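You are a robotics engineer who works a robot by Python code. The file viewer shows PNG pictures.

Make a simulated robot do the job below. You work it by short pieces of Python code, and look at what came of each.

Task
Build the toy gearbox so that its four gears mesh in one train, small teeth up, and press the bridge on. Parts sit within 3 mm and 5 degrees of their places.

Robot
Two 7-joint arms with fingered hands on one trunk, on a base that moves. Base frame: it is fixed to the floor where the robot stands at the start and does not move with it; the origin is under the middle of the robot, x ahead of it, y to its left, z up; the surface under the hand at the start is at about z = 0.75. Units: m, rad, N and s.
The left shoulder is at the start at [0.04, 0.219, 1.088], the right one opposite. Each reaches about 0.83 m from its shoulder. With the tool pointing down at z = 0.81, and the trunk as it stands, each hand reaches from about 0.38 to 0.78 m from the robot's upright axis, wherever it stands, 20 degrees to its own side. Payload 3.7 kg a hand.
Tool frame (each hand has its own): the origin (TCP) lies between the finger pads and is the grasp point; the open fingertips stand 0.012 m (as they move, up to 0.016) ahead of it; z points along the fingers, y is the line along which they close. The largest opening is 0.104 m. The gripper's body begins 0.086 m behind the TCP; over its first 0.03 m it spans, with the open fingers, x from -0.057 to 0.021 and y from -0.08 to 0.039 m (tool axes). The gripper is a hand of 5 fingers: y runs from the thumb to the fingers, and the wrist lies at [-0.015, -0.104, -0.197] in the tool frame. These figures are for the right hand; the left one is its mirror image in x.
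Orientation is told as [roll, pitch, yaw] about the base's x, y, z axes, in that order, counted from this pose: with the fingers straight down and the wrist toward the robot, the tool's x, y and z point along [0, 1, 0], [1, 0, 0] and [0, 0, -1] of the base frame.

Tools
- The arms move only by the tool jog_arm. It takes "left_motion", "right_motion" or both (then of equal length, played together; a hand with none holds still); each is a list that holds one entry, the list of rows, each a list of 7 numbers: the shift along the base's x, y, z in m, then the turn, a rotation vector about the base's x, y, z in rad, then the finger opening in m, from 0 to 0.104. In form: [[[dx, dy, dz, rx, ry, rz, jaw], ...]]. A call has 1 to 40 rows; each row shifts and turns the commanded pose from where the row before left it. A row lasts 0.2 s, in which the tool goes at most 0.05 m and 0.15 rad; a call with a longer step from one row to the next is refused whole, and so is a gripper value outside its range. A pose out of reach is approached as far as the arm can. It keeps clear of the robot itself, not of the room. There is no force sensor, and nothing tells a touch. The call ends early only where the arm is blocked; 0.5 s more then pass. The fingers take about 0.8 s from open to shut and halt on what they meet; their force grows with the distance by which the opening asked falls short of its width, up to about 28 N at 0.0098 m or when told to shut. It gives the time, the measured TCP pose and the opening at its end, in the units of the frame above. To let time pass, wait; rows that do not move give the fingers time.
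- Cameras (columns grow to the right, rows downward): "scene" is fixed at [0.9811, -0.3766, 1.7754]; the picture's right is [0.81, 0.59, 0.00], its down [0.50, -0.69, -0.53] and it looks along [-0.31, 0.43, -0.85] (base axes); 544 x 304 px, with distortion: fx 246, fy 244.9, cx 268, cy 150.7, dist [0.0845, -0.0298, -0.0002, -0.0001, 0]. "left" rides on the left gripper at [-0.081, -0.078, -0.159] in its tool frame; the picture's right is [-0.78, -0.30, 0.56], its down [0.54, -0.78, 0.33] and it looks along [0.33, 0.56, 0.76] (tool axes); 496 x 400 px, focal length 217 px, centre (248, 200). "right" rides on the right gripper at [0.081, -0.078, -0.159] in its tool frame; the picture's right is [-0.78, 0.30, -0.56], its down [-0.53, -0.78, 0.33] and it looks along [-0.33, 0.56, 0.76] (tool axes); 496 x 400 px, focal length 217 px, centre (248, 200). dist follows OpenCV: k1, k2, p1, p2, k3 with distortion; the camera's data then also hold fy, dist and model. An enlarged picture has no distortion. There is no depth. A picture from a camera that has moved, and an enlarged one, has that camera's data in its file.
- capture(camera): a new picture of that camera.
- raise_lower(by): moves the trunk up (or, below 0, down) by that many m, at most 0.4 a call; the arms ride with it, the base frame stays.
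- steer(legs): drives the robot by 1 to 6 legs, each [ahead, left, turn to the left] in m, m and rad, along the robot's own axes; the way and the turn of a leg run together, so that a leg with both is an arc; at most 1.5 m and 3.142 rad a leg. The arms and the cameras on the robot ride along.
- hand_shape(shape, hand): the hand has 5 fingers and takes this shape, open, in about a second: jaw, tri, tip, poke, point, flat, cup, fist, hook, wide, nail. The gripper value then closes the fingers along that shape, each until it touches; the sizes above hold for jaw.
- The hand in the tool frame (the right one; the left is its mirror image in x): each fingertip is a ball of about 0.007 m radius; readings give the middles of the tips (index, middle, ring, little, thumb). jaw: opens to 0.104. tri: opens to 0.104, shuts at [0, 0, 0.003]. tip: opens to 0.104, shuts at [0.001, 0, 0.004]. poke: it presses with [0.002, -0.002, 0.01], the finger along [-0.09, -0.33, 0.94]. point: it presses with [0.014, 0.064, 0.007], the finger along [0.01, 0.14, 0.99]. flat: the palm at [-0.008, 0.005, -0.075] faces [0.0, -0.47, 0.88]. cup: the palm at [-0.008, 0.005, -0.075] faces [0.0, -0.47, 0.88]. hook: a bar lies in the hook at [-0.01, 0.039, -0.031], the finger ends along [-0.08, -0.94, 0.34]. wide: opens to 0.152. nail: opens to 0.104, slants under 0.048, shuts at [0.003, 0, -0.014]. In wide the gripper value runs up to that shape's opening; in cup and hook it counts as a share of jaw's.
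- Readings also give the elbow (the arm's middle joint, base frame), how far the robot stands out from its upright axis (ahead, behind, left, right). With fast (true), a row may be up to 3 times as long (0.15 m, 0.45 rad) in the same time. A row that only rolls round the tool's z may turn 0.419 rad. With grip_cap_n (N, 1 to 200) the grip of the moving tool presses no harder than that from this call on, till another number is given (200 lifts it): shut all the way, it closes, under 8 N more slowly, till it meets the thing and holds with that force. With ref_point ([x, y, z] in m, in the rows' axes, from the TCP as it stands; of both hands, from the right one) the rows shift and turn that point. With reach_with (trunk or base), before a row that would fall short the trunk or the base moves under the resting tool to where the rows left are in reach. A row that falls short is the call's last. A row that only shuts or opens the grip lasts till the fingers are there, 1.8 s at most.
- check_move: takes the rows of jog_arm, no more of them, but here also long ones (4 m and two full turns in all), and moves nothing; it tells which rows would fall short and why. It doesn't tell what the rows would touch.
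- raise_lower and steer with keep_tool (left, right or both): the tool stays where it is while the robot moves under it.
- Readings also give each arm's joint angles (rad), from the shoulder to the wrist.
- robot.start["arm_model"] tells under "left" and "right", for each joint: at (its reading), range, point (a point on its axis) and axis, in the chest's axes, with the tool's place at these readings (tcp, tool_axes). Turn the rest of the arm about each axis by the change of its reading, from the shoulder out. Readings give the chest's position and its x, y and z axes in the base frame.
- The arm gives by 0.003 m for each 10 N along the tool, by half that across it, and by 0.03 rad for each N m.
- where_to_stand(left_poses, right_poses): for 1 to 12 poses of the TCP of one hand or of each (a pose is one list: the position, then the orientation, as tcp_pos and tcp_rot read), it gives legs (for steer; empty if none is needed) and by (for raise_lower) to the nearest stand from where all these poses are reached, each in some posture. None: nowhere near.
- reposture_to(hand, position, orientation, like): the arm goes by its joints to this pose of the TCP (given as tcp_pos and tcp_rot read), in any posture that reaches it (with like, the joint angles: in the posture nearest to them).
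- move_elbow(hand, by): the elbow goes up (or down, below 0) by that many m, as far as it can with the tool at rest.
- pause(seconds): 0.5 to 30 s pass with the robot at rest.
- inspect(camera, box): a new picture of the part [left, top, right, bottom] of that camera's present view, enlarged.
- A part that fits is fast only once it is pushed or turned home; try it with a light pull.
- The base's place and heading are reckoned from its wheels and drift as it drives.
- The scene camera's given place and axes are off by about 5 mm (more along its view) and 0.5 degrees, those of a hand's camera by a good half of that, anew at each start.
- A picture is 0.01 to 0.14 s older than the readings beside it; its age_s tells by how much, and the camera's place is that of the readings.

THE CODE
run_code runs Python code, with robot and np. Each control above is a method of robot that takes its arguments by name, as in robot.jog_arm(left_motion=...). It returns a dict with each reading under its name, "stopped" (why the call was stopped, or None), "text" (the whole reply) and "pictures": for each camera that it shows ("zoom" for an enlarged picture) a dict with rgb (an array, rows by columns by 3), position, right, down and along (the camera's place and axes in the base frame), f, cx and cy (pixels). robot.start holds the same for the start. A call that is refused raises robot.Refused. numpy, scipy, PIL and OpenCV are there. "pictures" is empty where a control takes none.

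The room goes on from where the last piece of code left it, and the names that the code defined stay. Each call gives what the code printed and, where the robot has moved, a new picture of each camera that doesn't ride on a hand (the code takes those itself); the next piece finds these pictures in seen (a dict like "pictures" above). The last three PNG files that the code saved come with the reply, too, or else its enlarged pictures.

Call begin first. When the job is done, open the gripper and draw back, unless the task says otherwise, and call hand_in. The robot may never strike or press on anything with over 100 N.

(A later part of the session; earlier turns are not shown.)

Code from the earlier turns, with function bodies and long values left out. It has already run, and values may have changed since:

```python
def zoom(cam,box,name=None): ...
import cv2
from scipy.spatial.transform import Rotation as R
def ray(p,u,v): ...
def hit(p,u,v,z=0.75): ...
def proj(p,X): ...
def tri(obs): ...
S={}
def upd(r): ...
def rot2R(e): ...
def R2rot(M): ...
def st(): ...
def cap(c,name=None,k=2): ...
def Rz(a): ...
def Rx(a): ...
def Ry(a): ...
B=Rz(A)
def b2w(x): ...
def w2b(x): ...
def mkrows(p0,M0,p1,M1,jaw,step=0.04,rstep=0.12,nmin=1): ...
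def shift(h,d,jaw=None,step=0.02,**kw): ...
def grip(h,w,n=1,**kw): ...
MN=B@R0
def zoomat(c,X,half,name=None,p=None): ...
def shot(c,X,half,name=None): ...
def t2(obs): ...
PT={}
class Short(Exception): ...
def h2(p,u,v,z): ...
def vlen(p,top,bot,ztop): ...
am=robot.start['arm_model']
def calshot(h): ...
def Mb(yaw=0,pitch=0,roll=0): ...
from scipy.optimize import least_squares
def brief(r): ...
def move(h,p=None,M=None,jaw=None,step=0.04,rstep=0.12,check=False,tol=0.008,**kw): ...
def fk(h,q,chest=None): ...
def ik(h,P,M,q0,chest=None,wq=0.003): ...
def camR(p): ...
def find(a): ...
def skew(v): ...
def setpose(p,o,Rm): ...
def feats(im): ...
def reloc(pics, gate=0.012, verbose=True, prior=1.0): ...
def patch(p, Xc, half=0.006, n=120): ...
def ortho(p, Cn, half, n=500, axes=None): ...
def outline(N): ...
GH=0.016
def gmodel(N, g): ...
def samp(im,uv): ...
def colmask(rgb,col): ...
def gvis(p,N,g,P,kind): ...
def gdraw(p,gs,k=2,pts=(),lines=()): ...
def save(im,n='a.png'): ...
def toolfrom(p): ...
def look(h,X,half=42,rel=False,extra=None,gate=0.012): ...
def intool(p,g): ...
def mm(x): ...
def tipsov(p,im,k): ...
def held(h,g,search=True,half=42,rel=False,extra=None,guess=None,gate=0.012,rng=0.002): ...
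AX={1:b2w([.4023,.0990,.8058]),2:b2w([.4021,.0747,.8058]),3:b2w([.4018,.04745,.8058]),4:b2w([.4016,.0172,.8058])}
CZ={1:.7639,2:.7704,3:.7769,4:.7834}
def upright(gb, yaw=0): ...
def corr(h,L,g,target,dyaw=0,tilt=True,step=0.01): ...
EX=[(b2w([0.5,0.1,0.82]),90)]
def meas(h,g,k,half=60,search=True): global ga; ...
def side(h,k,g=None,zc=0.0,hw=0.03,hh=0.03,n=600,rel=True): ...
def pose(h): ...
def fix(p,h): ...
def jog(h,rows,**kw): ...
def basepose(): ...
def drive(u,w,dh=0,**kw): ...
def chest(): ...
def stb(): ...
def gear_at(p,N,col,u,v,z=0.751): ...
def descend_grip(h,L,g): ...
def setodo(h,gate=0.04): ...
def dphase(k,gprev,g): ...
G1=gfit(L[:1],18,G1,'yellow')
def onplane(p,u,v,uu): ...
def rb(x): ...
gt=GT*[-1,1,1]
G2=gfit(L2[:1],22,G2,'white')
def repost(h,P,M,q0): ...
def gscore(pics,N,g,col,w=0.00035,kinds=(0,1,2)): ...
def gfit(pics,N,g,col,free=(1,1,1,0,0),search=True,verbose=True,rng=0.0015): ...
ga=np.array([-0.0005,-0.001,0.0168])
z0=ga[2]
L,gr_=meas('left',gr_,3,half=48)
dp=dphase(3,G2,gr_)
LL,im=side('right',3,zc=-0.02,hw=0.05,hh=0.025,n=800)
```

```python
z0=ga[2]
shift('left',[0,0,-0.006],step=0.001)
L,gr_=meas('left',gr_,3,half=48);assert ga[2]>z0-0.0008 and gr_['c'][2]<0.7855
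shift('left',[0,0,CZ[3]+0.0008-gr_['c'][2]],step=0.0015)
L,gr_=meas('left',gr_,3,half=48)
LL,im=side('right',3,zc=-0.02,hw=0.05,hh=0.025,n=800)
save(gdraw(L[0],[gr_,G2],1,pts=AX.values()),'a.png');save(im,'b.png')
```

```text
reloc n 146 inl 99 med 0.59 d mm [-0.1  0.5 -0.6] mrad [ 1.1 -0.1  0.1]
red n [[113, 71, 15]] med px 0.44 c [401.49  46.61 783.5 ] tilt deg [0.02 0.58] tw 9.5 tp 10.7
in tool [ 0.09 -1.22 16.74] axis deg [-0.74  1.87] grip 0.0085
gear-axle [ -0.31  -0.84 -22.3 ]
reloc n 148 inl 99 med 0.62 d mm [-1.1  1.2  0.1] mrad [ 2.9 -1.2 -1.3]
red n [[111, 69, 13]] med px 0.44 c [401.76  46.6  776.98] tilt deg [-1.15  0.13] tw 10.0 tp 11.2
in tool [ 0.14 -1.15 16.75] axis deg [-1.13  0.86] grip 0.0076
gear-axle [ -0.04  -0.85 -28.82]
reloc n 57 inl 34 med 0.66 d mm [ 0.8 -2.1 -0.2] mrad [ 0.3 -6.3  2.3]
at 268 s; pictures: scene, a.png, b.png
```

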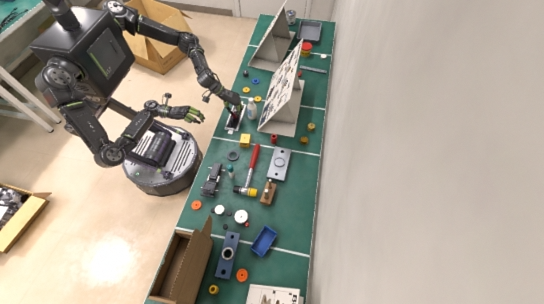

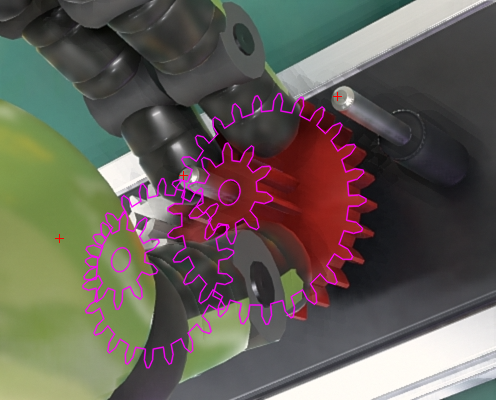

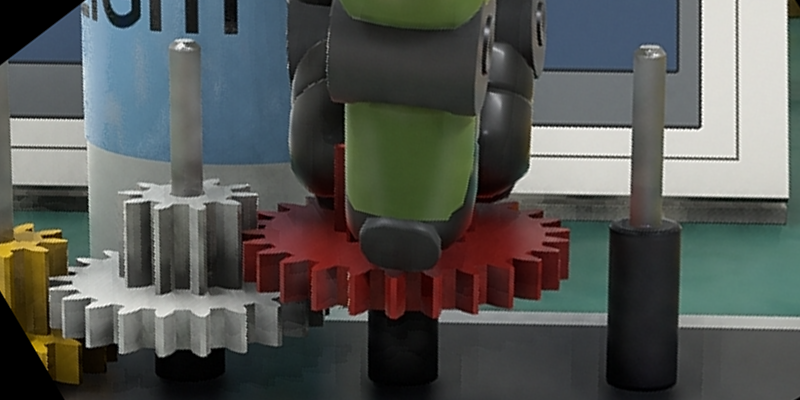

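```python
grip('left',0.023,n=2)
shift('left',[0,0,0.05],step=0.01)
move('left',b2w([0.37,0.12,0.87]),MN,step=0.03)
L=look('left',AX[3]-[0,0,0.02],60,rel=True,extra=EX)
G2=gfit(L[:1],22,G2,'white')
G3=gfit(L[:1],26,dict(gr_,c=np.r_[AX[3][:2],CZ[3]],R=np.eye(3)),'red');print(np.degrees(dphase(3,G2,G3)))
move('right',b2w([0.28,-0.10,0.87]),Mb(0,-0.6))
move('right',b2w([0.33,-0.08,0.88]),Mb(0,-0.2))
Lr=look('right',AX[3]-[0,0,0.02],70,rel=True,extra=EX)
def tipgrid(ps,pts,half=0.005,n=150):
    rows=[]
    for p in ps:
        row=[]
        for Xk in pts:
            im=patch(p,Xk,half,n);im=(255*(im/255.)**0.7).astype(np.uint8);c_=n//2;im[c_,c_-7:c_+8]=(255,0,0);im[c_-7:c_+8,c_]=(255,0,0);row.append(im)
        rows.append(np.hstack(row))
    return np.vstack(rows)
save(tipgrid([L[0],Lr[0]],[PT['PL']]+[AX[k] for k in(1,2,3,4)]+[PT['PR']]),'b.png')
save(np.hstack([gdraw(L[0],[G2,G3],1,pts=AX.values()),Lr[0]['rgb']]),'a.png')
print(mm(w2b(L[0]['position'])),mm(w2b(Lr[0]['position'])))
```

```text
reloc n 240 inl 205 med 0.3 d mm [-0.5  1.  -0.1] mrad [ 1.6 -0.8 -0.8]
white n [[135, 97, 16]] med px 0.33 c [401.5   74.29 771.78] tilt deg [0. 0.] tw 8.3 tp 10.0
red n [[263, 90, 16]] med px 0.42 c [401.17  46.85 778.13] tilt deg [0. 0.] tw 6.0 tp 7.3
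2.5822700540738754
reloc n 83 inl 60 med 0.43 d mm [-0.2  1.3  0.3] mrad [-1.9  0.4 -1.1]
[ 291.97   36.77 1031.55] [2.24810e+02 9.10000e-01 1.01836e+03]
at 275 s; pictures: scene, b.png, a.png
```

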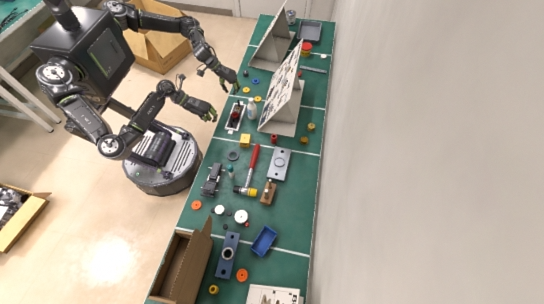

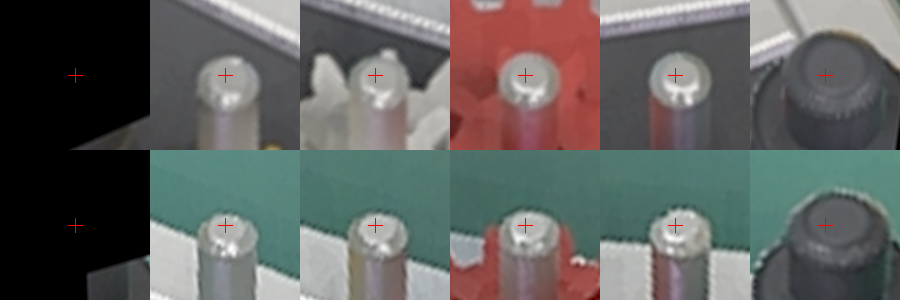

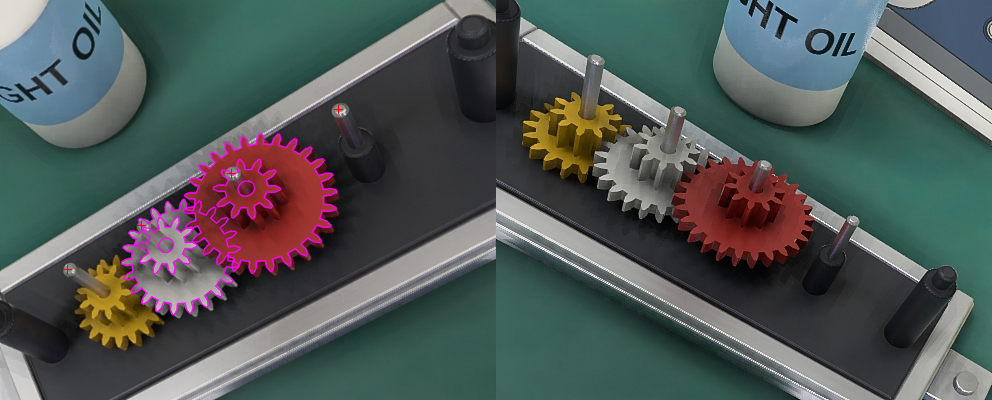

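```python
dA=b2w([-0.0001,-0.0003,0])
for k in AX: AX[k]=AX[k]+dA
for k in('PL','PR','pl','pr'): PT[k]=PT[k]+dA
Bc=b2w([0.446,0.346,0.751])
grip('left',0.031)
move('left',b2w([0.38,0.30,0.90]),MN)
move('left',b2w([0.43,0.35,0.86]),MN)
L=look('left',Bc+[0,0,0.01],46)
save(np.hstack([L[0]['rgb'],L[1]['rgb']]));print(proj(L[0],Bc+[0,0,GH]));stb()
```

```text
[236.36195452 195.8222512 ]
left [429. 350. 859.] [ 0.     0.006 -0.004] 0.0297 elbow [  49.  460. 1032.] q [ 1.17  0.81 -1.06  1.31  0.98 -1.1   0.45]
right [330. -79. 881.] [ 0.001 -0.206 -0.004] 0.0226 elbow [  78. -359.  986.] q [ 1.04  0.6  -1.13  1.98  0.42 -1.51  1.16]
base [-0.211  0.025 -0.001] chest z 1.1119 out [0.698, 0.373, 0.511, 0.455]
at 278 s; pictures: scene, a.png
```

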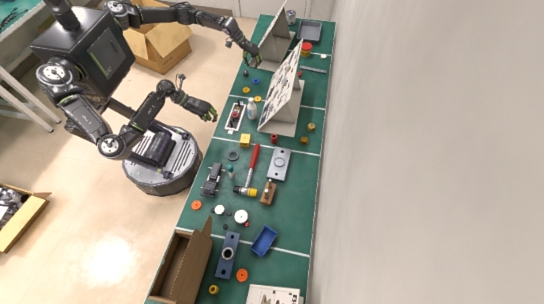

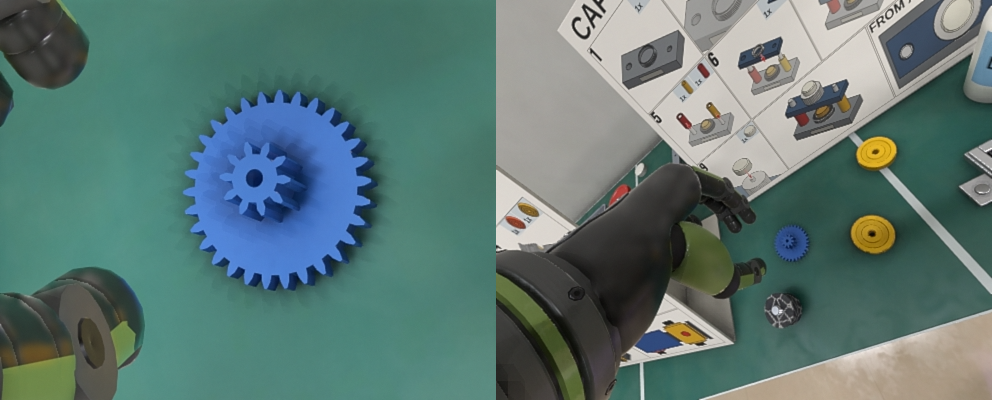

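```python
gbl=gear_at(L[0],30,'blue',255,178);im0=gdraw(L[0],[gbl],1)
print('tyre',mm(w2b(hit(L[1],783-496,310,0.77))))
assert abs(gbl['c'][2]-0.751)<0.003
move('left',gbl['c']-MN@gt+[0,0,0.06],MN,step=0.02)
move('left',gbl['c']-MN@gt+[0,0,0.03],MN,step=0.012)
L=look('left',gbl['c']+[0,0,.01],48)
gbl=gfit(L[:1],30,gbl,'blue',rng=0.003,verbose=False);gbl=gfit(L[:1],30,gbl,'blue',search=False)
print('in tool',mm(intool(L[0],gbl)[0]))
gbl=descend_grip('left',L,gbl)
L,gbl=held('left',gbl,rng=0.003,half=50,guess=gt);ga,gb=intool(L[0],gbl)
save(np.hstack([im0,gdraw(L[0],[gbl],1)]))
```

```text
blue n [[324, 110, 24]] med px 0.33 c [447.45 340.12 751.31] tilt deg [-0.  0.] tw 6.1 tp 12.1
tyre [378.82 377.9  770.  ]
blue n [[267, 106, 24]] med px 0.34 c [447.31 341.91 750.49] tilt deg [-0.  0.] tw 6.1 tp 12.1
in tool [ 0.64 -0.53 48.32]
blue n [[252, 92, 24]] med px 0.38 c [448.58 341.24 750.6 ] tilt deg [-0.  0.] tw 6.0 tp 12.0
in tool [ 0.33 -0.38 21.89]
0.0107 [[-0.0087, 0.012, 0.0039], [0.0091, 0.0134, 0.0041], [0.0246, -0.0063, -0.0572], [0.0355, -0.0076, -0.0631], [-0.0002, -0.012, 0.0029]]
blue n [[155, 74, 24]] med px 0.39 c [447.2  342.28 766.49] tilt deg [ 0.82 -1.42] tw 0.9 tp 6.8
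in tool [-0.36  1.61 16.48] axis deg [-1.44  0.68] grip 0.0103
at 285 s; pictures: scene, a.png
```

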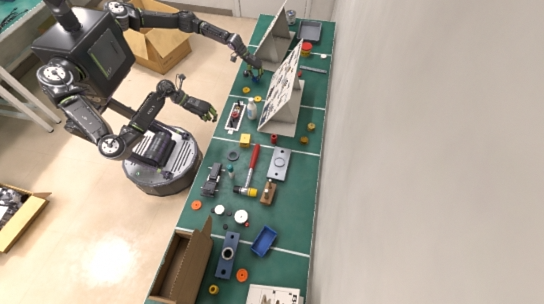

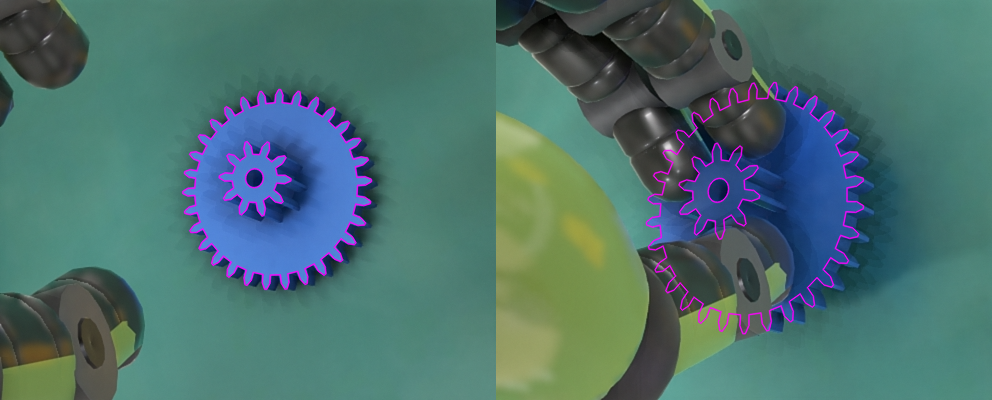

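```python
move('right',b2w([0.28,-0.12,0.87]),Mb(0,-0.6))
move('right',b2w([0.255,-0.08,0.815]),Mb(0,-0.85))
shift('left',[0,0,0.09],step=0.02)
move('left',b2w([0.375,0.20,0.88]),MN,step=0.03)
move('left',b2w([0.375,0.10,0.88]),MN,step=0.03)
L=look('left',AX[3]-[0,0,0.02],46,rel=True,extra=EX)
G3=gfit(L[:1],26,G3,'red')
move('left',b2w([0.385,0.02,0.875]),MN,step=0.03)
move('left',AX[4]+[0,0,0.03]-MN@ga,MN,step=0.02)
L,gbl=meas('left',gbl,4,half=52);dp=dphase(4,G3,gbl);print('dphase',np.degrees(dp))
corr('left',L,gbl,AX[4]+[0,0,0.006],dyaw=dp)
L,gbl=meas('left',gbl,4,half=52);dp=dphase(4,G3,gbl);print('dphase',np.degrees(dp))
LL,im=side('right',4,hw=0.03125,hh=0.015,n=1000)
save(gdraw(L[0],[gbl,G3],2,pts=AX.values()),'a.png');save(im,'b.png')
```

```text
reloc n 228 inl 204 med 0.22 d mm [-1.   0.6 -1.1] mrad [1.1 0.1 0.9]
red n [[280, 84, 16]] med px 0.39 c [401.27  46.87 777.84] tilt deg [0. 0.] tw 6.0 tp 7.2
reloc n 155 inl 119 med 0.42 d mm [-0.6  1.4  0. ] mrad [0.9 1.  1.1]
blue n [[124, 78, 24]] med px 0.41 c [401.72  17.32 835.41] tilt deg [0.54 0.13] tw 2.6 tp 8.5
in tool [-0.32  1.31 16.34] axis deg [0.09 0.65] grip 0.0086
gear-axle [ 0.22  0.42 29.61]
dphase -2.718664428369509
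reloc n 138 inl 91 med 0.52 d mm [-0.1  0.7 -0.2] mrad [-2.7 -0.5 -0.4]
blue n [[133, 81, 24]] med px 0.42 c [401.79  17.   811.31] tilt deg [ 0.01 -0.19] tw 0.2 tp 5.9
in tool [-0.14  1.48 16.72] axis deg [0.18 0.72] grip 0.0086
gear-axle [0.29 0.1  5.51]
dphase -0.2348970417079672
reloc n 70 inl 35 med 0.76 d mm [ 3.1 -0.3 -0.5] mrad [ 1.  -4.3  3.8]
at 297 s; pictures: scene, a.png, b.png
```

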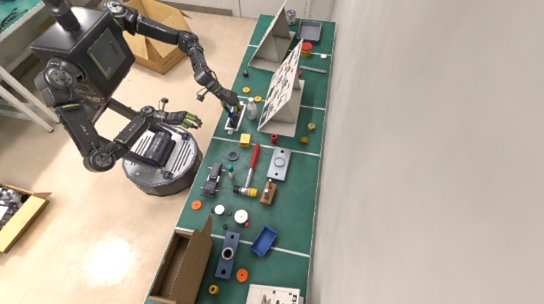

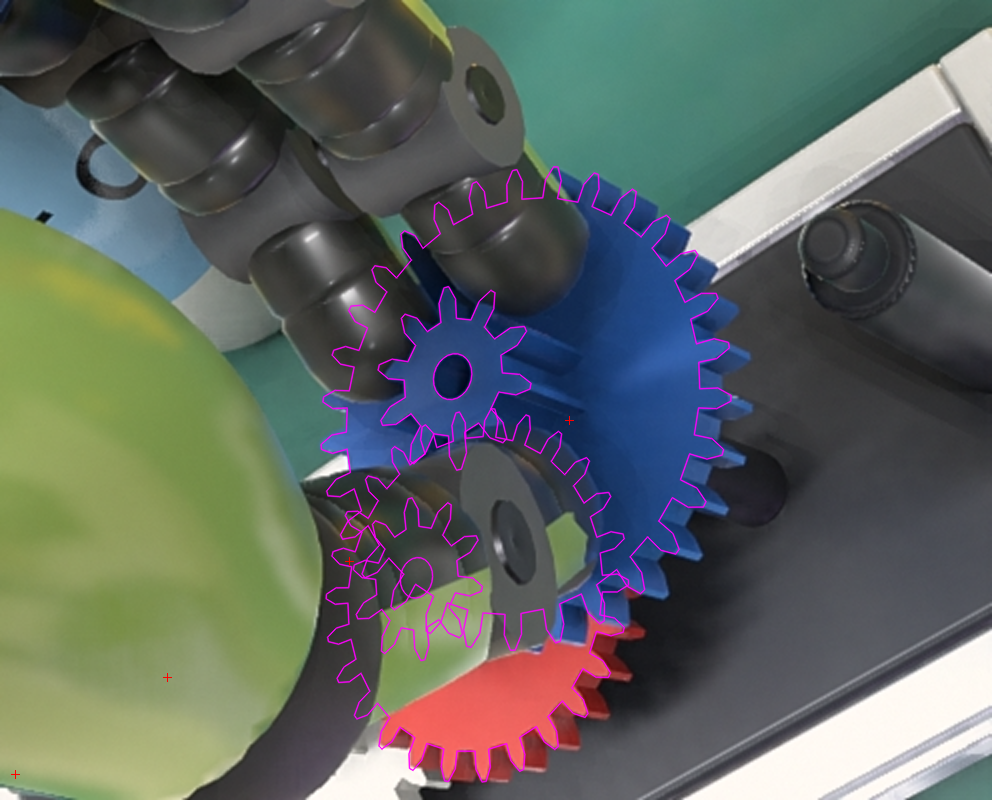

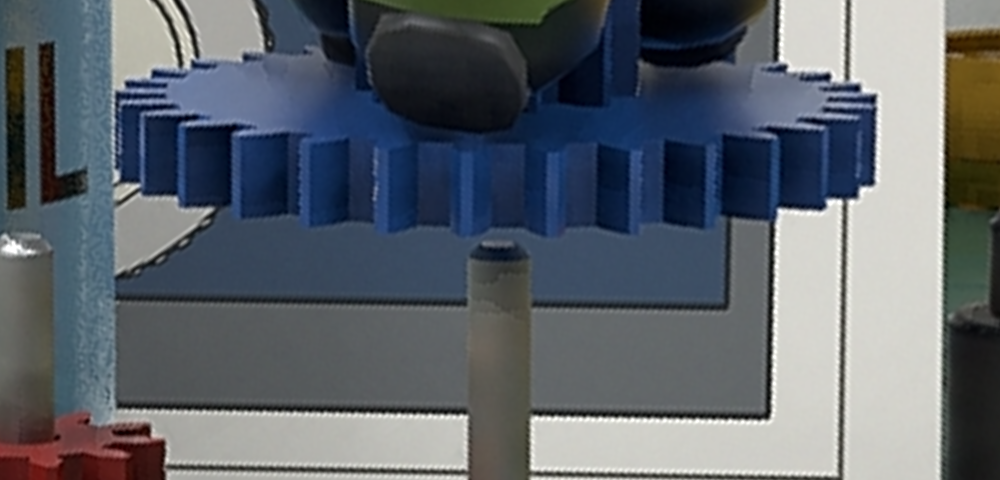

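```python
z0=ga[2]
shift('left',b2w([-0.00045,-0.00025,-0.002]),step=0.002)
shift('left',[0,0,-0.008],step=0.0015)
L,gbl=meas('left',gbl,4,half=52);assert ga[2]>z0-0.001
shift('left',[0,0,0.7958-gbl['c'][2]],step=0.002)
L,gbl=meas('left',gbl,4,half=52);dp=dphase(4,G3,gbl);print('dphase',np.degrees(dp));assert ga[2]>z0-0.001
LL,im=side('right',4,zc=-0.015,hw=0.05,hh=0.025,n=800)
save(gdraw(L[0],[gbl,G3],1,pts=AX.values()),'a.png');save(im,'b.png')
```

```text
reloc n 131 inl 93 med 0.52 d mm [0.6 0.5 1.7] mrad [-2.2  1.9  0.5]
blue n [[143, 81, 24]] med px 0.36 c [400.5   16.41 803.  ] tilt deg [-0.72 -0.35] tw 9.5 tp 3.3
in tool [-0.81  1.16 16.16] axis deg [-0.06 -0.1 ] grip 0.0089
gear-axle [-1.   -0.49 -2.8 ]
reloc n 137 inl 99 med 0.53 d mm [ 0.3  0.5 -0.2] mrad [-0.6 -0.7  0.2]
blue n [[135, 79, 24]] med px 0.40 c [400.85  16.85 795.09] tilt deg [-0.74 -0.16] tw 0.8 tp 6.9
in tool [-0.7   1.22 16.31] axis deg [0.14 0.1 ] grip 0.01
gear-axle [ -0.65  -0.05 -10.71]
dphase -0.8786836012411406
reloc n 68 inl 34 med 0.8 d mm [ 3.2 -0.3 -0.8] mrad [ 1.7 -4.   3.9]
at 300 s; pictures: scene, a.png, b.png
```

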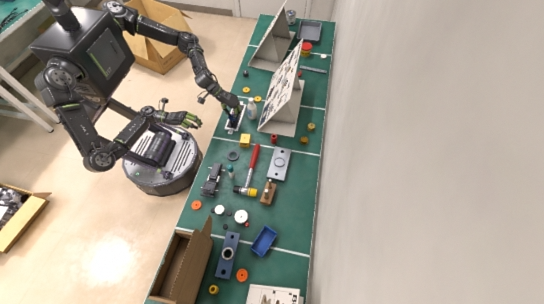

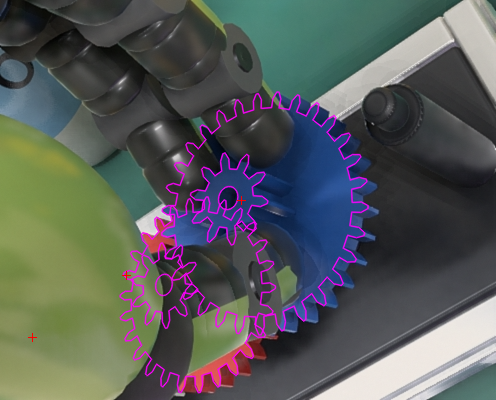

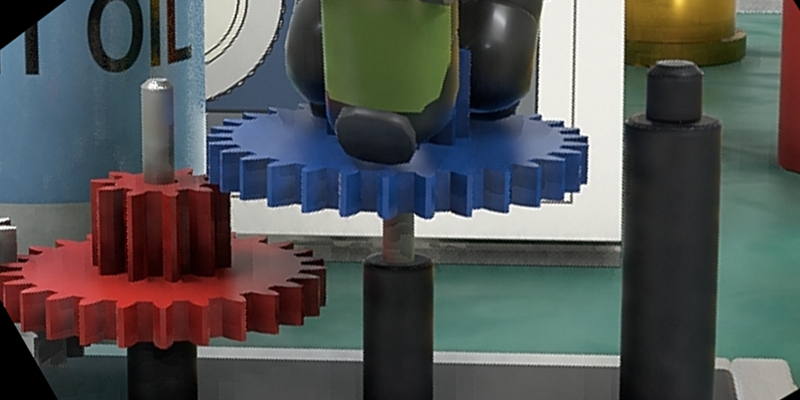

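```python
z0=ga[2]
corr('left',L,gbl,gbl['c']+b2w([0.0002,0,0]),dyaw=dp,tilt=False)
shift('left',[0,0,-0.005],step=0.001)
L,gbl=meas('left',gbl,4,half=52);print(np.degrees(dphase(4,G3,gbl)));assert ga[2]>z0-0.0008 and gbl['c'][2]<0.792
shift('left',[0,0,CZ[4]+0.0008-gbl['c'][2]],step=0.0015)
L,gbl=meas('left',gbl,4,half=52)
LL,im=side('right',4,zc=-0.015,hw=0.05,hh=0.025,n=800)
save(gdraw(L[0],[gbl,G3],1,pts=AX.values()),'a.png');save(im,'b.png')
```

```text
reloc n 132 inl 105 med 0.54 d mm [-0.6 -0.4  0.1] mrad [0.2 1.4 1.6]
blue n [[140, 76, 22]] med px 0.38 c [400.91  16.98 790.97] tilt deg [-0.31 -0.61] tw 0.2 tp 6.2
in tool [-0.3   1.23 16.57] axis deg [-0.62  0.41] grip 0.0099
gear-axle [ -0.59   0.08 -14.83]
-0.2770000165640719
reloc n 126 inl 87 med 0.55 d mm [0.6 1.4 1. ] mrad [-3.3  1.8  0.8]
blue n [[141, 77, 9]] med px 0.39 c [401.32  17.06 784.89] tilt deg [-1.51 -0.39] tw 10.3 tp 4.2
in tool [-0.2   1.35 16.22] axis deg [-0.48 -0.91] grip 0.0089
gear-axle [ -0.18   0.16 -20.91]
reloc n 63 inl 31 med 0.86 d mm [ 2.7 -0.5 -0.1] mrad [ 0.5 -4.6  3.1]
at 303 s; pictures: scene, a.png, b.png
```

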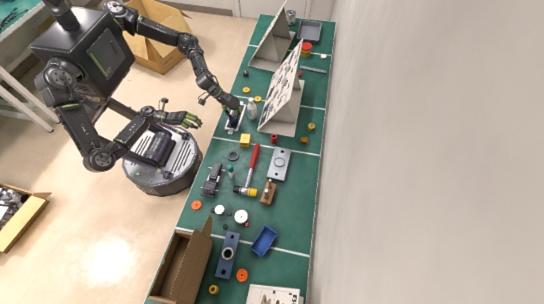

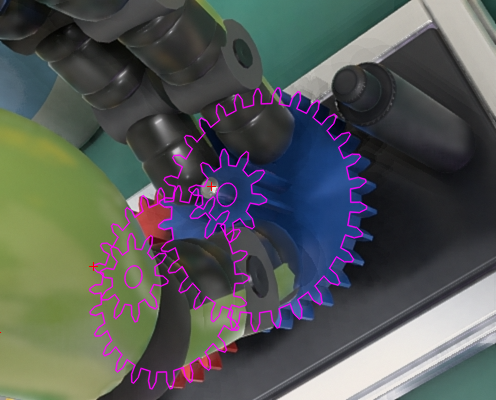

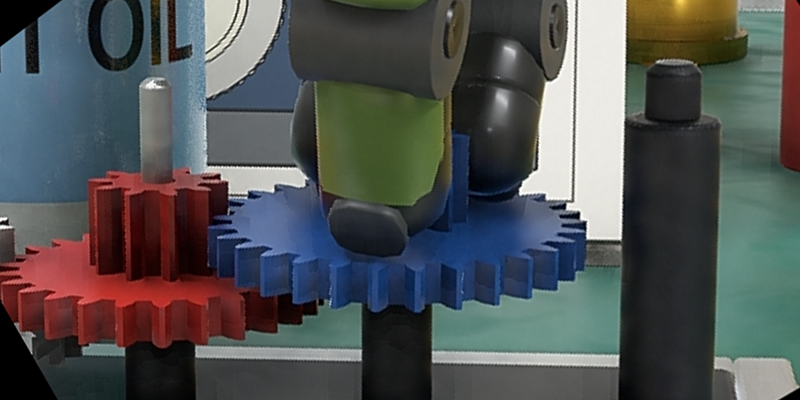

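```python
shift('left',[0,0,-0.0004])
grip('left',0.023,n=2)
shift('left',[0,0,0.05],step=0.01)
move('left',b2w([0.37,0.13,0.875]),MN,step=0.03)
L=look('left',b2w([0.4,0.05,0.78]),70,rel=True,extra=EX)
G1=gfit(L[:1],18,G1,'yellow');G2=gfit(L[:1],22,G2,'white');G3=gfit(L[:1],26,G3,'red')
G4=gfit(L[:1],30,dict(gbl,c=np.r_[AX[4][:2],CZ[4]],R=np.eye(3)),'blue')
print([np.degrees(dphase(k,a,b)).round(1) for k,a,b in((2,G1,G2),(3,G2,G3),(4,G3,G4))])
move('right',b2w([0.255,-0.04,0.79]),Mb(0,-0.9))
LL=look('right',b2w([0.4,0.055,0.785]),75,rel=True,extra=[(b2w([0.55,0.15,0.85]),90)])
save(patch(LL[0],b2w([0.402,0.055,0.785]),(0.085,0.035),1200),'b.png');save(gdraw(L[0],[],2),'a.png')
```

```text
reloc n 249 inl 207 med 0.27 d mm [-1.4  1.1  0.6] mrad [-0.5  0.6 -0.6]
yellow n [[95, 96, 18]] med px 0.26 c [402.37  98.56 765.19] tilt deg [0. 0.] tw -0.2 tp 10.0
white n [[135, 95, 17]] med px 0.29 c [401.73  74.34 772.46] tilt deg [0. 0.] tw 7.4 tp 8.9
red n [[162, 87, 17]] med px 0.32 c [401.71  47.31 778.08] tilt deg [0. 0.] tw 10.6 tp 11.9
blue n [[301, 96, 17]] med px 0.34 c [401.31  17.1  784.39] tilt deg [0. 0.] tw 11.2 tp 5.1
[np.float64(-1.3), np.float64(-1.6), np.float64(-0.8)]
reloc n 87 inl 60 med 0.58 d mm [ 0.4 -1.4 -0.4] mrad [ 2.5 -0.5  0.7]
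at 309 s; pictures: scene, b.png, a.png
```

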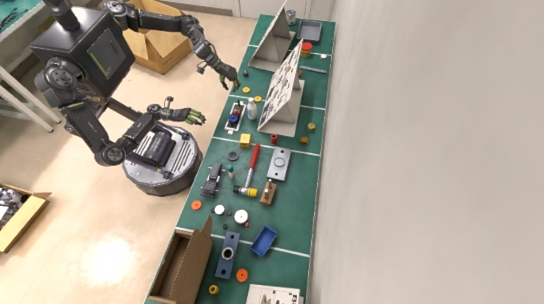

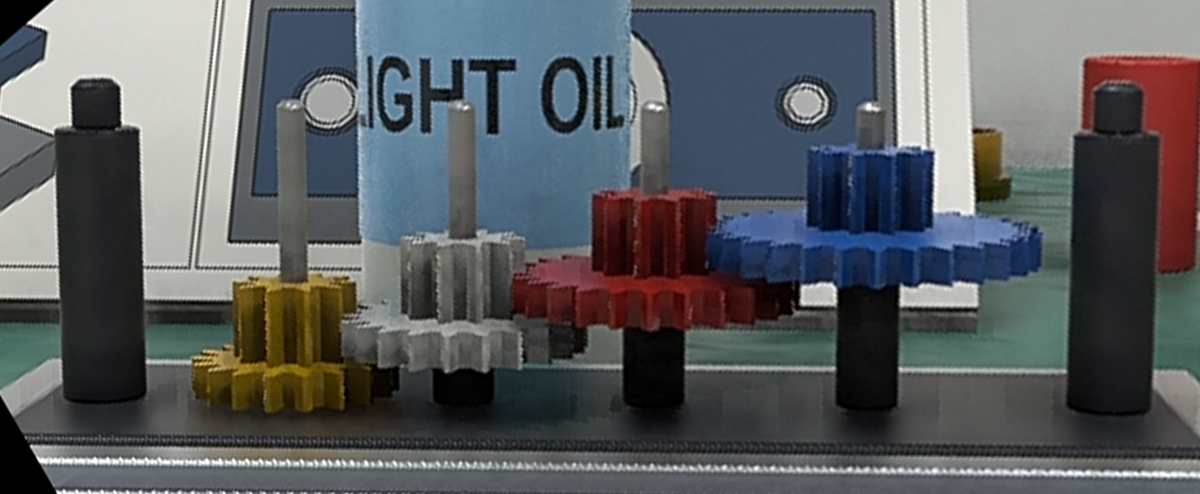

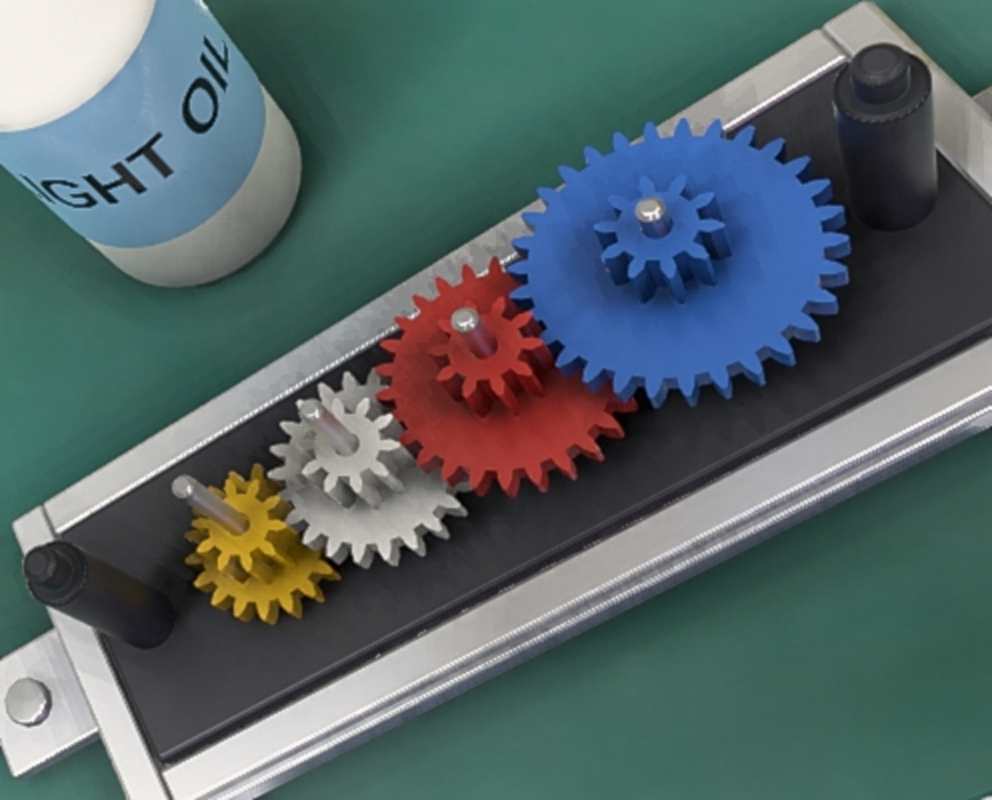

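```python
move('right',b2w([0.27,-0.12,0.87]),Mb(0,-0.6))
move('right',b2w([0.27,-0.20,0.96]),Mb(0,-0.35))
move('right',rb([0.40,-0.36,1.02]),Mb(-0.2,-0.1))
move('left',b2w([0.30,0.25,1.0]),MN)
move('left',rb([0.42,0.36,1.06]),Mb(0))
r=upd(robot.raise_lower(by=0.12));brief(r)
stb();print(S['trunk travel left (down, up)'])
drive(-0.15,0.40,-0.6)
drive(0.02,0.45,-0.6)
stb()
p=fix(cap('left','a.png'),'left');BS1=p
```

```text
left [ 211.  385. 1178.] [-0.005 -0.003 -0.005] 0.022 elbow [ -98.  553. 1229.] q [ 1.36  1.4  -0.79  2.07  1.42 -1.56  0.61]
right [ 188. -334. 1139.] [-0.001 -0.099 -0.2  ] 0.0226 elbow [-143. -513. 1234.] q [ 1.12  1.57 -0.72  2.33  1.24 -1.43  0.96]
base [-0.211  0.025 -0.001] chest z 1.2288 out [0.476, 0.292, 0.6, 0.603]
[-0.469, 0.003]

base [-0.152  0.396 -0.595]

base [ 0.022  0.448 -0.595]
left [ 567.  512. 1178.] [-0.004 -0.003 -0.602] 0.022 elbow [ 405.  823. 1230.] q [ 1.36  1.4  -0.79  2.07  1.42 -1.56  0.61]
right [ 144.  -68. 1140.] [-0.002 -0.098 -0.797] 0.0226 elbow [-231.  -31. 1237.] q [ 1.12  1.57 -0.72  2.33  1.24 -1.44  0.96]
base [ 0.022  0.448 -0.595] chest z 1.2294 out [0.477, 0.292, 0.6, 0.602]
at 325 s; pictures: scene, a.png
```

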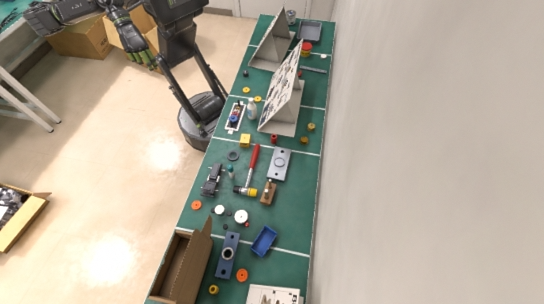

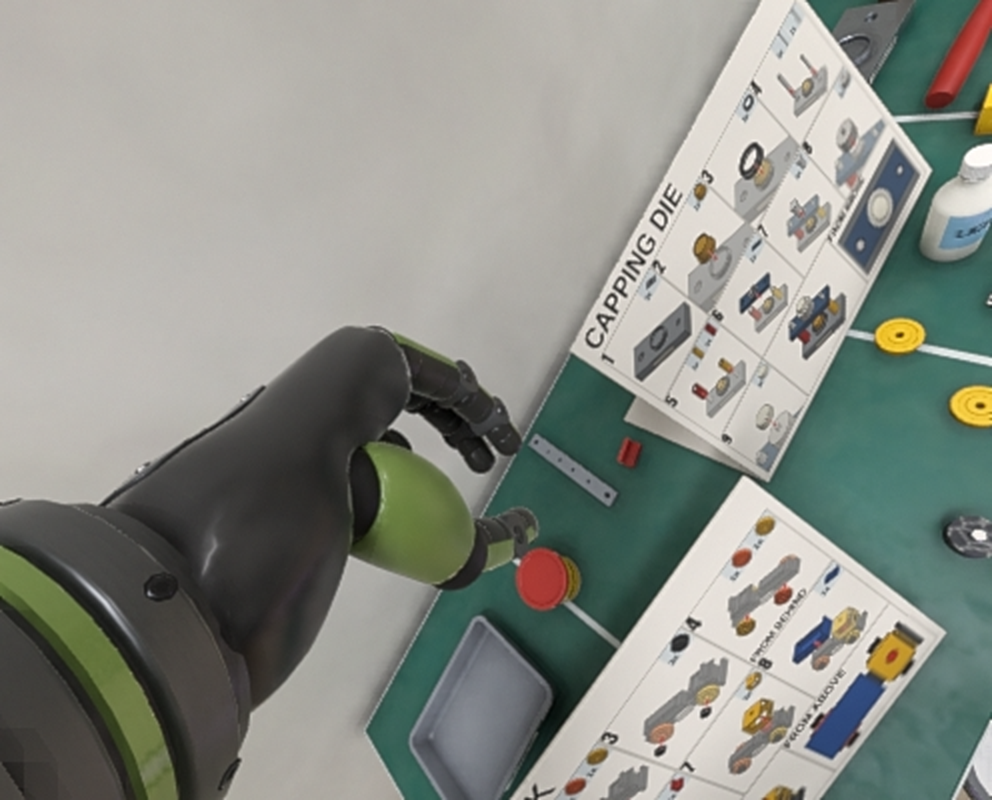

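```python
BZ1=fix(zoomat('left',b2w([0.765,0.52,0.755]),42,None,BS1),'left')
move('left',b2w([0.68,0.56,1.16]),Mb(-1.1));stb()
BS2=fix(cap('left','a.png'),'left')
BZ2=fix(zoomat('left',b2w([0.765,0.52,0.755]),42,'b.png',BS2),'left')
```

```text
left [ 680.  560. 1160.] [-0.005  0.004 -1.107] 0.022 elbow [ 430.  796. 1215.] q [ 1.31  1.28 -0.78  1.4   1.66 -1.5  -0.4 ]
right [ 143.  -68. 1140.] [-0.001 -0.099 -0.799] 0.0226 elbow [-234.  -31. 1234.] q [ 1.12  1.57 -0.72  2.33  1.24 -1.44  0.96]
base [ 0.022  0.448 -0.595] chest z 1.2294 out [0.544, 0.292, 0.588, 0.602]
at 327 s; pictures: scene, a.png, b.png
```

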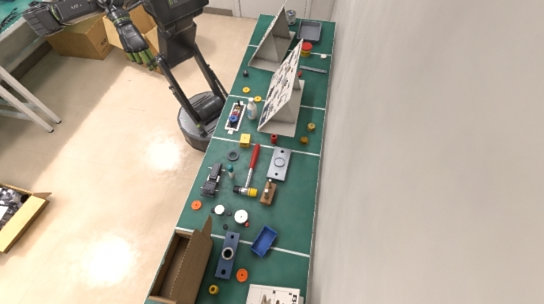

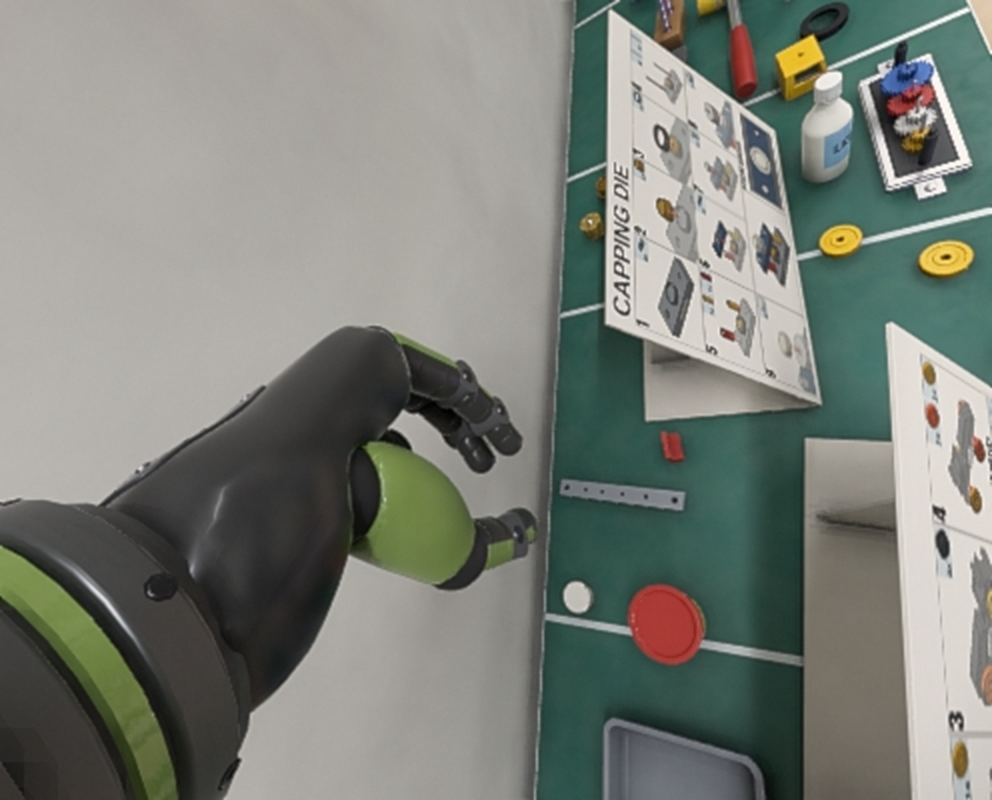

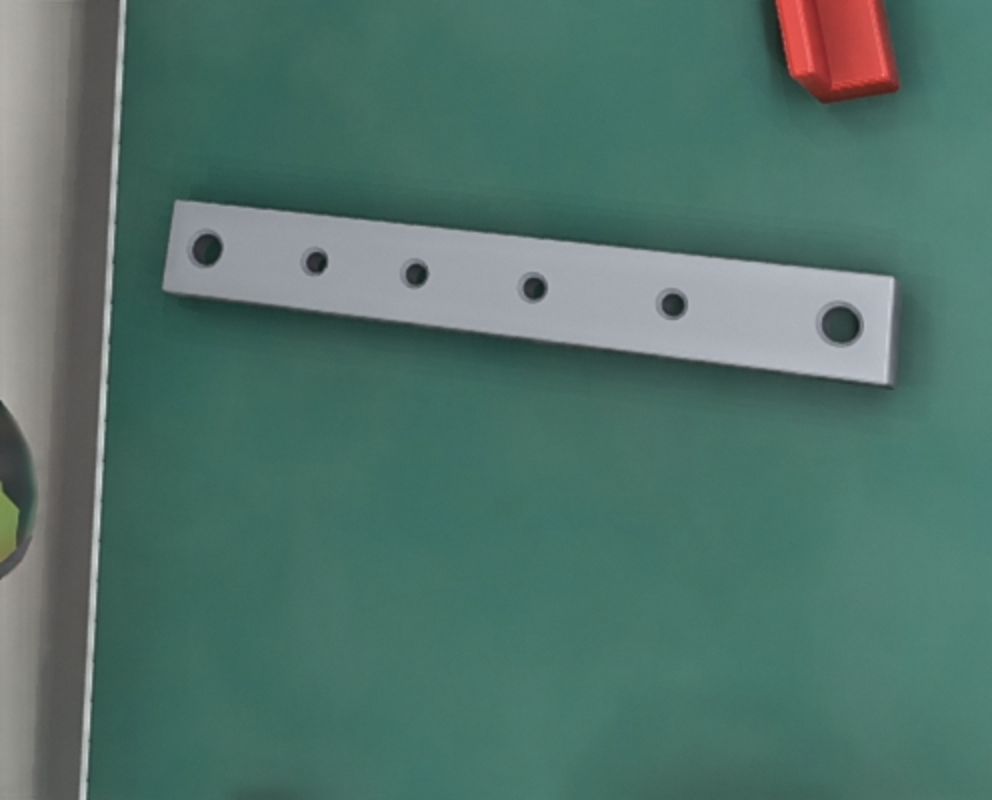

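```python
hs=[(206,249),(315,262),(414,273),(533,287),(672,304),(840,324)]
HP=np.array([w2b(h2(BZ2,u,v,0.757)) for u,v in hs]);print(mm(HP));print(mm(np.linalg.norm(np.diff(HP,axis=0),axis=1)),mm(np.linalg.norm(HP[0]-HP[-1])))
print('corners',mm([w2b(h2(BZ2,u,v,0.757)) for u,v in((177,200),(163,289),(894,277),(890,385))]))
print('edge',mm(w2b(h2(BZ2,126,5,0.751))),mm(w2b(h2(BZ2,88,790,0.751))))
for n,o in dict(s1top=[(BS1,571,351),(BS2,607,325)],s1low=[(BS1,770,480),(BS2,821,404)],s1back=[(BS1,626,420),(BS2,646,421)],s2top=[(BS1,745,477),(BS2,893,323)],tin=[(BS1,541,579),(BS2,665,624)],seat=[(BS1,627,450),(BS2,670,445)]).items():
    Xk,ee=t2(o);print(n,mm(w2b(Xk)),ee)
print('s2 back',mm(w2b(h2(BS2,806,438,0.753))),'s2 low',mm(w2b(h2(BS1,945,633,0.753))),'rib',mm(w2b(h2(BS2,818,515,0.753))),'cap',mm(w2b(h2(BS2,577,597,0.76))),'tin r',np.linalg.norm(h2(BS2,628,624,0.81)-h2(BS2,702,624,0.81))/2,'tray',mm(w2b(h2(BS2,606,720,0.785))))
save(BZ1['rgb'])
```

```text
[[834.94 485.89 757.  ]
 [807.24 489.39 757.  ]
 [783.32 492.23 757.  ]
 [756.02 495.64 757.  ]
 [725.97 499.54 757.  ]
 [692.06 503.82 757.  ]]
[27.92 24.08 27.52 30.3  34.18] 144.0
corners [[842.93 473.92 757.  ]
 [845.89 495.27 757.  ]
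 [681.   494.32 757.  ]
 [683.11 516.04 757.  ]]
edge [861.77 422.33 751.  ] [863.7  608.46 751.  ]
s1top [ 684.79  394.75 1006.87] [0.0004, 0.0004]
s1low [531.61 394.01 740.62] [0.0006, 0.0006]
s1back [727.35 392.56 735.34] [0.0001, 0.0001]
s2top [ 509.84  441.19 1014.42] [0.0008, 0.0008]
tin [698.28 637.4  804.33] [0.0008, 0.0008]
seat [692.49 435.73 763.05] [0.0012, 0.0012]
s2 back [550.79 436.28 753.  ] s2 low [360.46 462.23 753.  ] rib [551.78 519.08 753.  ] cap [814.96 625.82 760.  ] tin r 0.03698905988968644 tray [768.38 741.4  785.  ]
at 327 s; pictures: a.png
```

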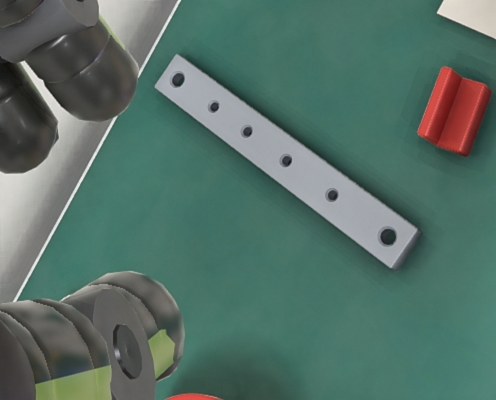

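```python
def segdist(a,b,pts):
    d=b-a;t=np.clip((pts-a)@d/(d@d),0,1);return np.linalg.norm(pts-a-t[:,None]*d,axis=1).min()
def sheet(u0,u1,w0,w1):
    s_,w_=np.meshgrid(np.linspace(0,1,25),np.linspace(w0,w1,40));return np.c_[u0+(u1-u0)*s_.ravel(),w_.ravel(),0.75+0.265*s_.ravel()]
OB=np.vstack([sheet(0.36,0.515,0.43,0.90),sheet(0.53,0.69,-0.03,0.40)])
def clear(q,ch):
    pts=fk('left',q,ch)[2]@B
    return segdist(pts[1],pts[3],OB)-0.065,segdist(pts[3],pts[5],OB)-0.055,pts[3]
BC=b2w([0.7633,0.4949,0.762]);YB=np.radians(-97.15)
def ikz(P,M,q0,ch,ez):
    rg=np.array(am['left']['range'])
    def f(q):
        p,m_,pts=fk('left',q,ch);return np.r_[p-P,0.2*R.from_matrix(m_@M.T).as_rotvec(),0.2*(pts[3][2]-ez),0.001*(q-q0)]
    s_=least_squares(f,np.clip(q0,rg[:,0]+.06,rg[:,1]-.06),bounds=(rg[:,0]+.05,rg[:,1]-.05));return s_.x,np.linalg.norm(s_.fun[:6])
for bu,bw,bh in((0.10,0.45,-0.8),(0.12,0.48,-0.9),(0.12,0.55,-1.0),(0.12,0.62,-1.1),(0.15,0.55,-1.1)):
    ch=(b2w([bu,bw,1.229]),B@Rz(bh))
    for ez in(1.08,1.14,1.2):
        q,e_=ikz(BC,Mb(YB),np.array(S['left_joint angles']),ch,ez);c_=clear(q,ch);print(bu,bw,bh,ez,q.round(2),round(e_,4),np.round(c_[:2],3),c_[2].round(2))
zs_=zoom('scene',[130,0,280,165]);save(cv2.resize(zs_['rgb'],None,fx=1.8,fy=1.8,interpolation=cv2.INTER_CUBIC))
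```

```text
0.1 0.45 -0.8 1.08 [ 0.49  1.01 -0.67  0.81  1.99 -1.08 -1.6 ] 0.0 [0.004 0.014] [0.54 0.69 1.08]
0.1 0.45 -0.8 1.14 [ 0.98  1.11 -1.74  0.81  2.75 -0.88 -1.84] 0.0001 [0.07  0.077] [0.57 0.67 1.14]
0.1 0.45 -0.8 1.2 [ 1.05  1.12 -1.86  0.85  2.81 -0.84 -1.85] 0.0034 [0.079 0.084] [0.57 0.67 1.15]
0.12 0.48 -0.9 1.08 [ 0.14  1.08 -0.37  1.05  1.94 -0.99 -1.47] 0.0 [0.012 0.023] [0.56 0.73 1.08]
0.12 0.48 -0.9 1.14 [ 0.61  1.26 -1.27  1.05  2.53 -0.77 -1.68] 0.0 [0.077 0.088] [0.59 0.71 1.14]
0.12 0.48 -0.9 1.2 [ 0.98  1.27 -1.81  1.07  2.81 -0.71 -1.82] 0.0022 [0.1   0.111] [0.6  0.7  1.16]
0.12 0.55 -1.0 1.08 [ 0.1   1.09 -0.35  1.1   1.91 -0.9  -1.35] 0.0 [0.022 0.035] [0.58 0.76 1.08]
0.12 0.55 -1.0 1.14 [ 0.56  1.27 -1.2   1.1   2.49 -0.69 -1.57] 0.0 [0.082 0.1  ] [0.61 0.74 1.14]
0.12 0.55 -1.0 1.2 [ 0.97  1.28 -1.8   1.11  2.81 -0.62 -1.74] 0.002 [0.105 0.124] [0.62 0.72 1.17]
0.12 0.62 -1.1 1.08 [ 0.11  1.09 -0.36  1.1   1.89 -0.84 -1.25] 0.0 [0.031 0.048] [0.6  0.78 1.08]
0.12 0.62 -1.1 1.14 [ 0.57  1.27 -1.21  1.1   2.48 -0.62 -1.48] 0.0 [0.087 0.111] [0.63 0.76 1.14]
0.12 0.62 -1.1 1.2 [ 0.97  1.28 -1.79  1.12  2.81 -0.55 -1.66] 0.0021 [0.107 0.133] [0.64 0.74 1.17]
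0.15 0.55 -1.1 1.08 [-0.38  1.06  0.11  1.31  1.83 -0.86 -1.27] 0.0 [0.031 0.045] [0.59 0.77 1.08]
0.15 0.55 -1.1 1.14 [-0.32  1.3  -0.29  1.31  2.31 -0.62 -1.46] 0.0 [0.09  0.113] [0.63 0.76 1.14]
0.15 0.55 -1.1 1.2 [ 0.36  1.45 -1.22  1.32  2.81 -0.5  -1.76] 0.0012 [0.121 0.149] [0.65 0.73 1.18]
at 327 s; pictures: a.png
```

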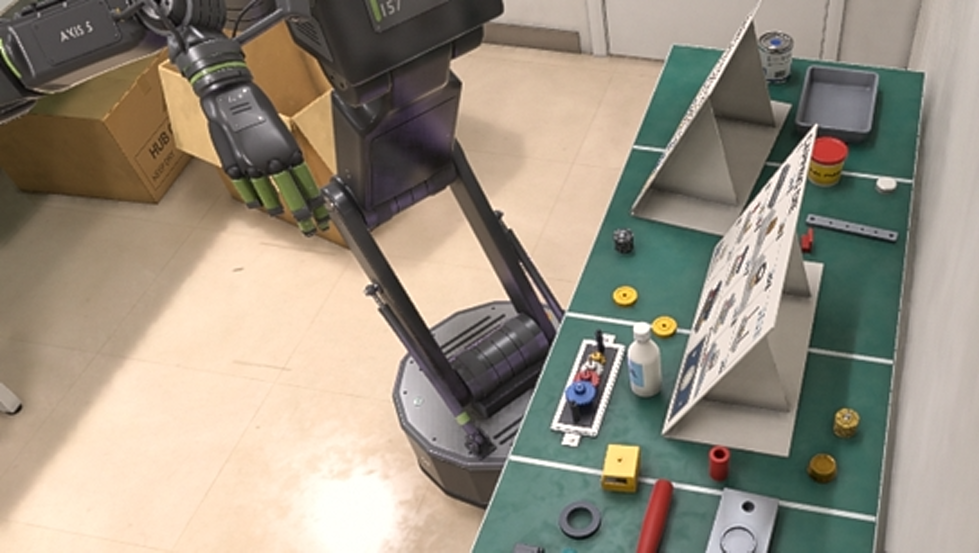

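```python
def clr():
    c_=clear(np.array(S['left_joint angles']),chest());print('clear',np.round(c_[:2],3),'elbow',c_[2].round(3),'q',np.round(S['left_joint angles'],2));return min(c_[:2])
move('left',rb([0.42,0.40,1.16]),Mb(-1.1))
drive(0.022,0.58,-1.05)
drive(0.12,0.58,-1.05)
stb();clr()
move('left',b2w([0.72,0.50,1.14]),Mb(YB));clr()
BS3=fix(cap('left','a.png'),'left')
BZ3=fix(zoomat('left',BC,50,'b.png',BS3),'left');stb()
```

```text
base [ 0.015  0.578 -1.049]

base [ 0.118  0.578 -1.05 ]
left [ 679.  411. 1160.] [ 0.002 -0.004 -1.554] 0.022 elbow [ 627.  773. 1228.] q [ 1.21  1.49 -0.75  1.83  1.75 -1.38 -0.14]
right [   7.   61. 1140.] [-1.000e-03 -9.800e-02 -1.257e+00] 0.0226 elbow [-315.  262. 1236.] q [ 1.12  1.56 -0.72  2.33  1.24 -1.44  0.96]
base [ 0.118  0.578 -1.05 ] chest z 1.229 out [0.481, 0.292, 0.598, 0.601]
clear [0.149 0.187] elbow [0.627 0.773 1.229] q [ 1.21  1.49 -0.75  1.83  1.75 -1.38 -0.14]
clear [0.169 0.199] elbow [0.586 0.84  1.259] q [ 1.12  1.76 -0.85  1.71  2.07 -1.3  -0.65]
left [ 719.  502. 1141.] [ 0.005 -0.005 -1.693] 0.022 elbow [ 588.  836. 1261.] q [ 1.12  1.76 -0.85  1.71  2.07 -1.3  -0.65]
right [   4.   62. 1140.] [-1.000e-03 -9.900e-02 -1.257e+00] 0.0226 elbow [-315.  262. 1236.] q [ 1.12  1.57 -0.72  2.33  1.24 -1.44  0.96]
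base [ 0.118  0.578 -1.05 ] chest z 1.2275 out [0.444, 0.293, 0.605, 0.602]
at 334 s; pictures: scene, a.png, b.png
```

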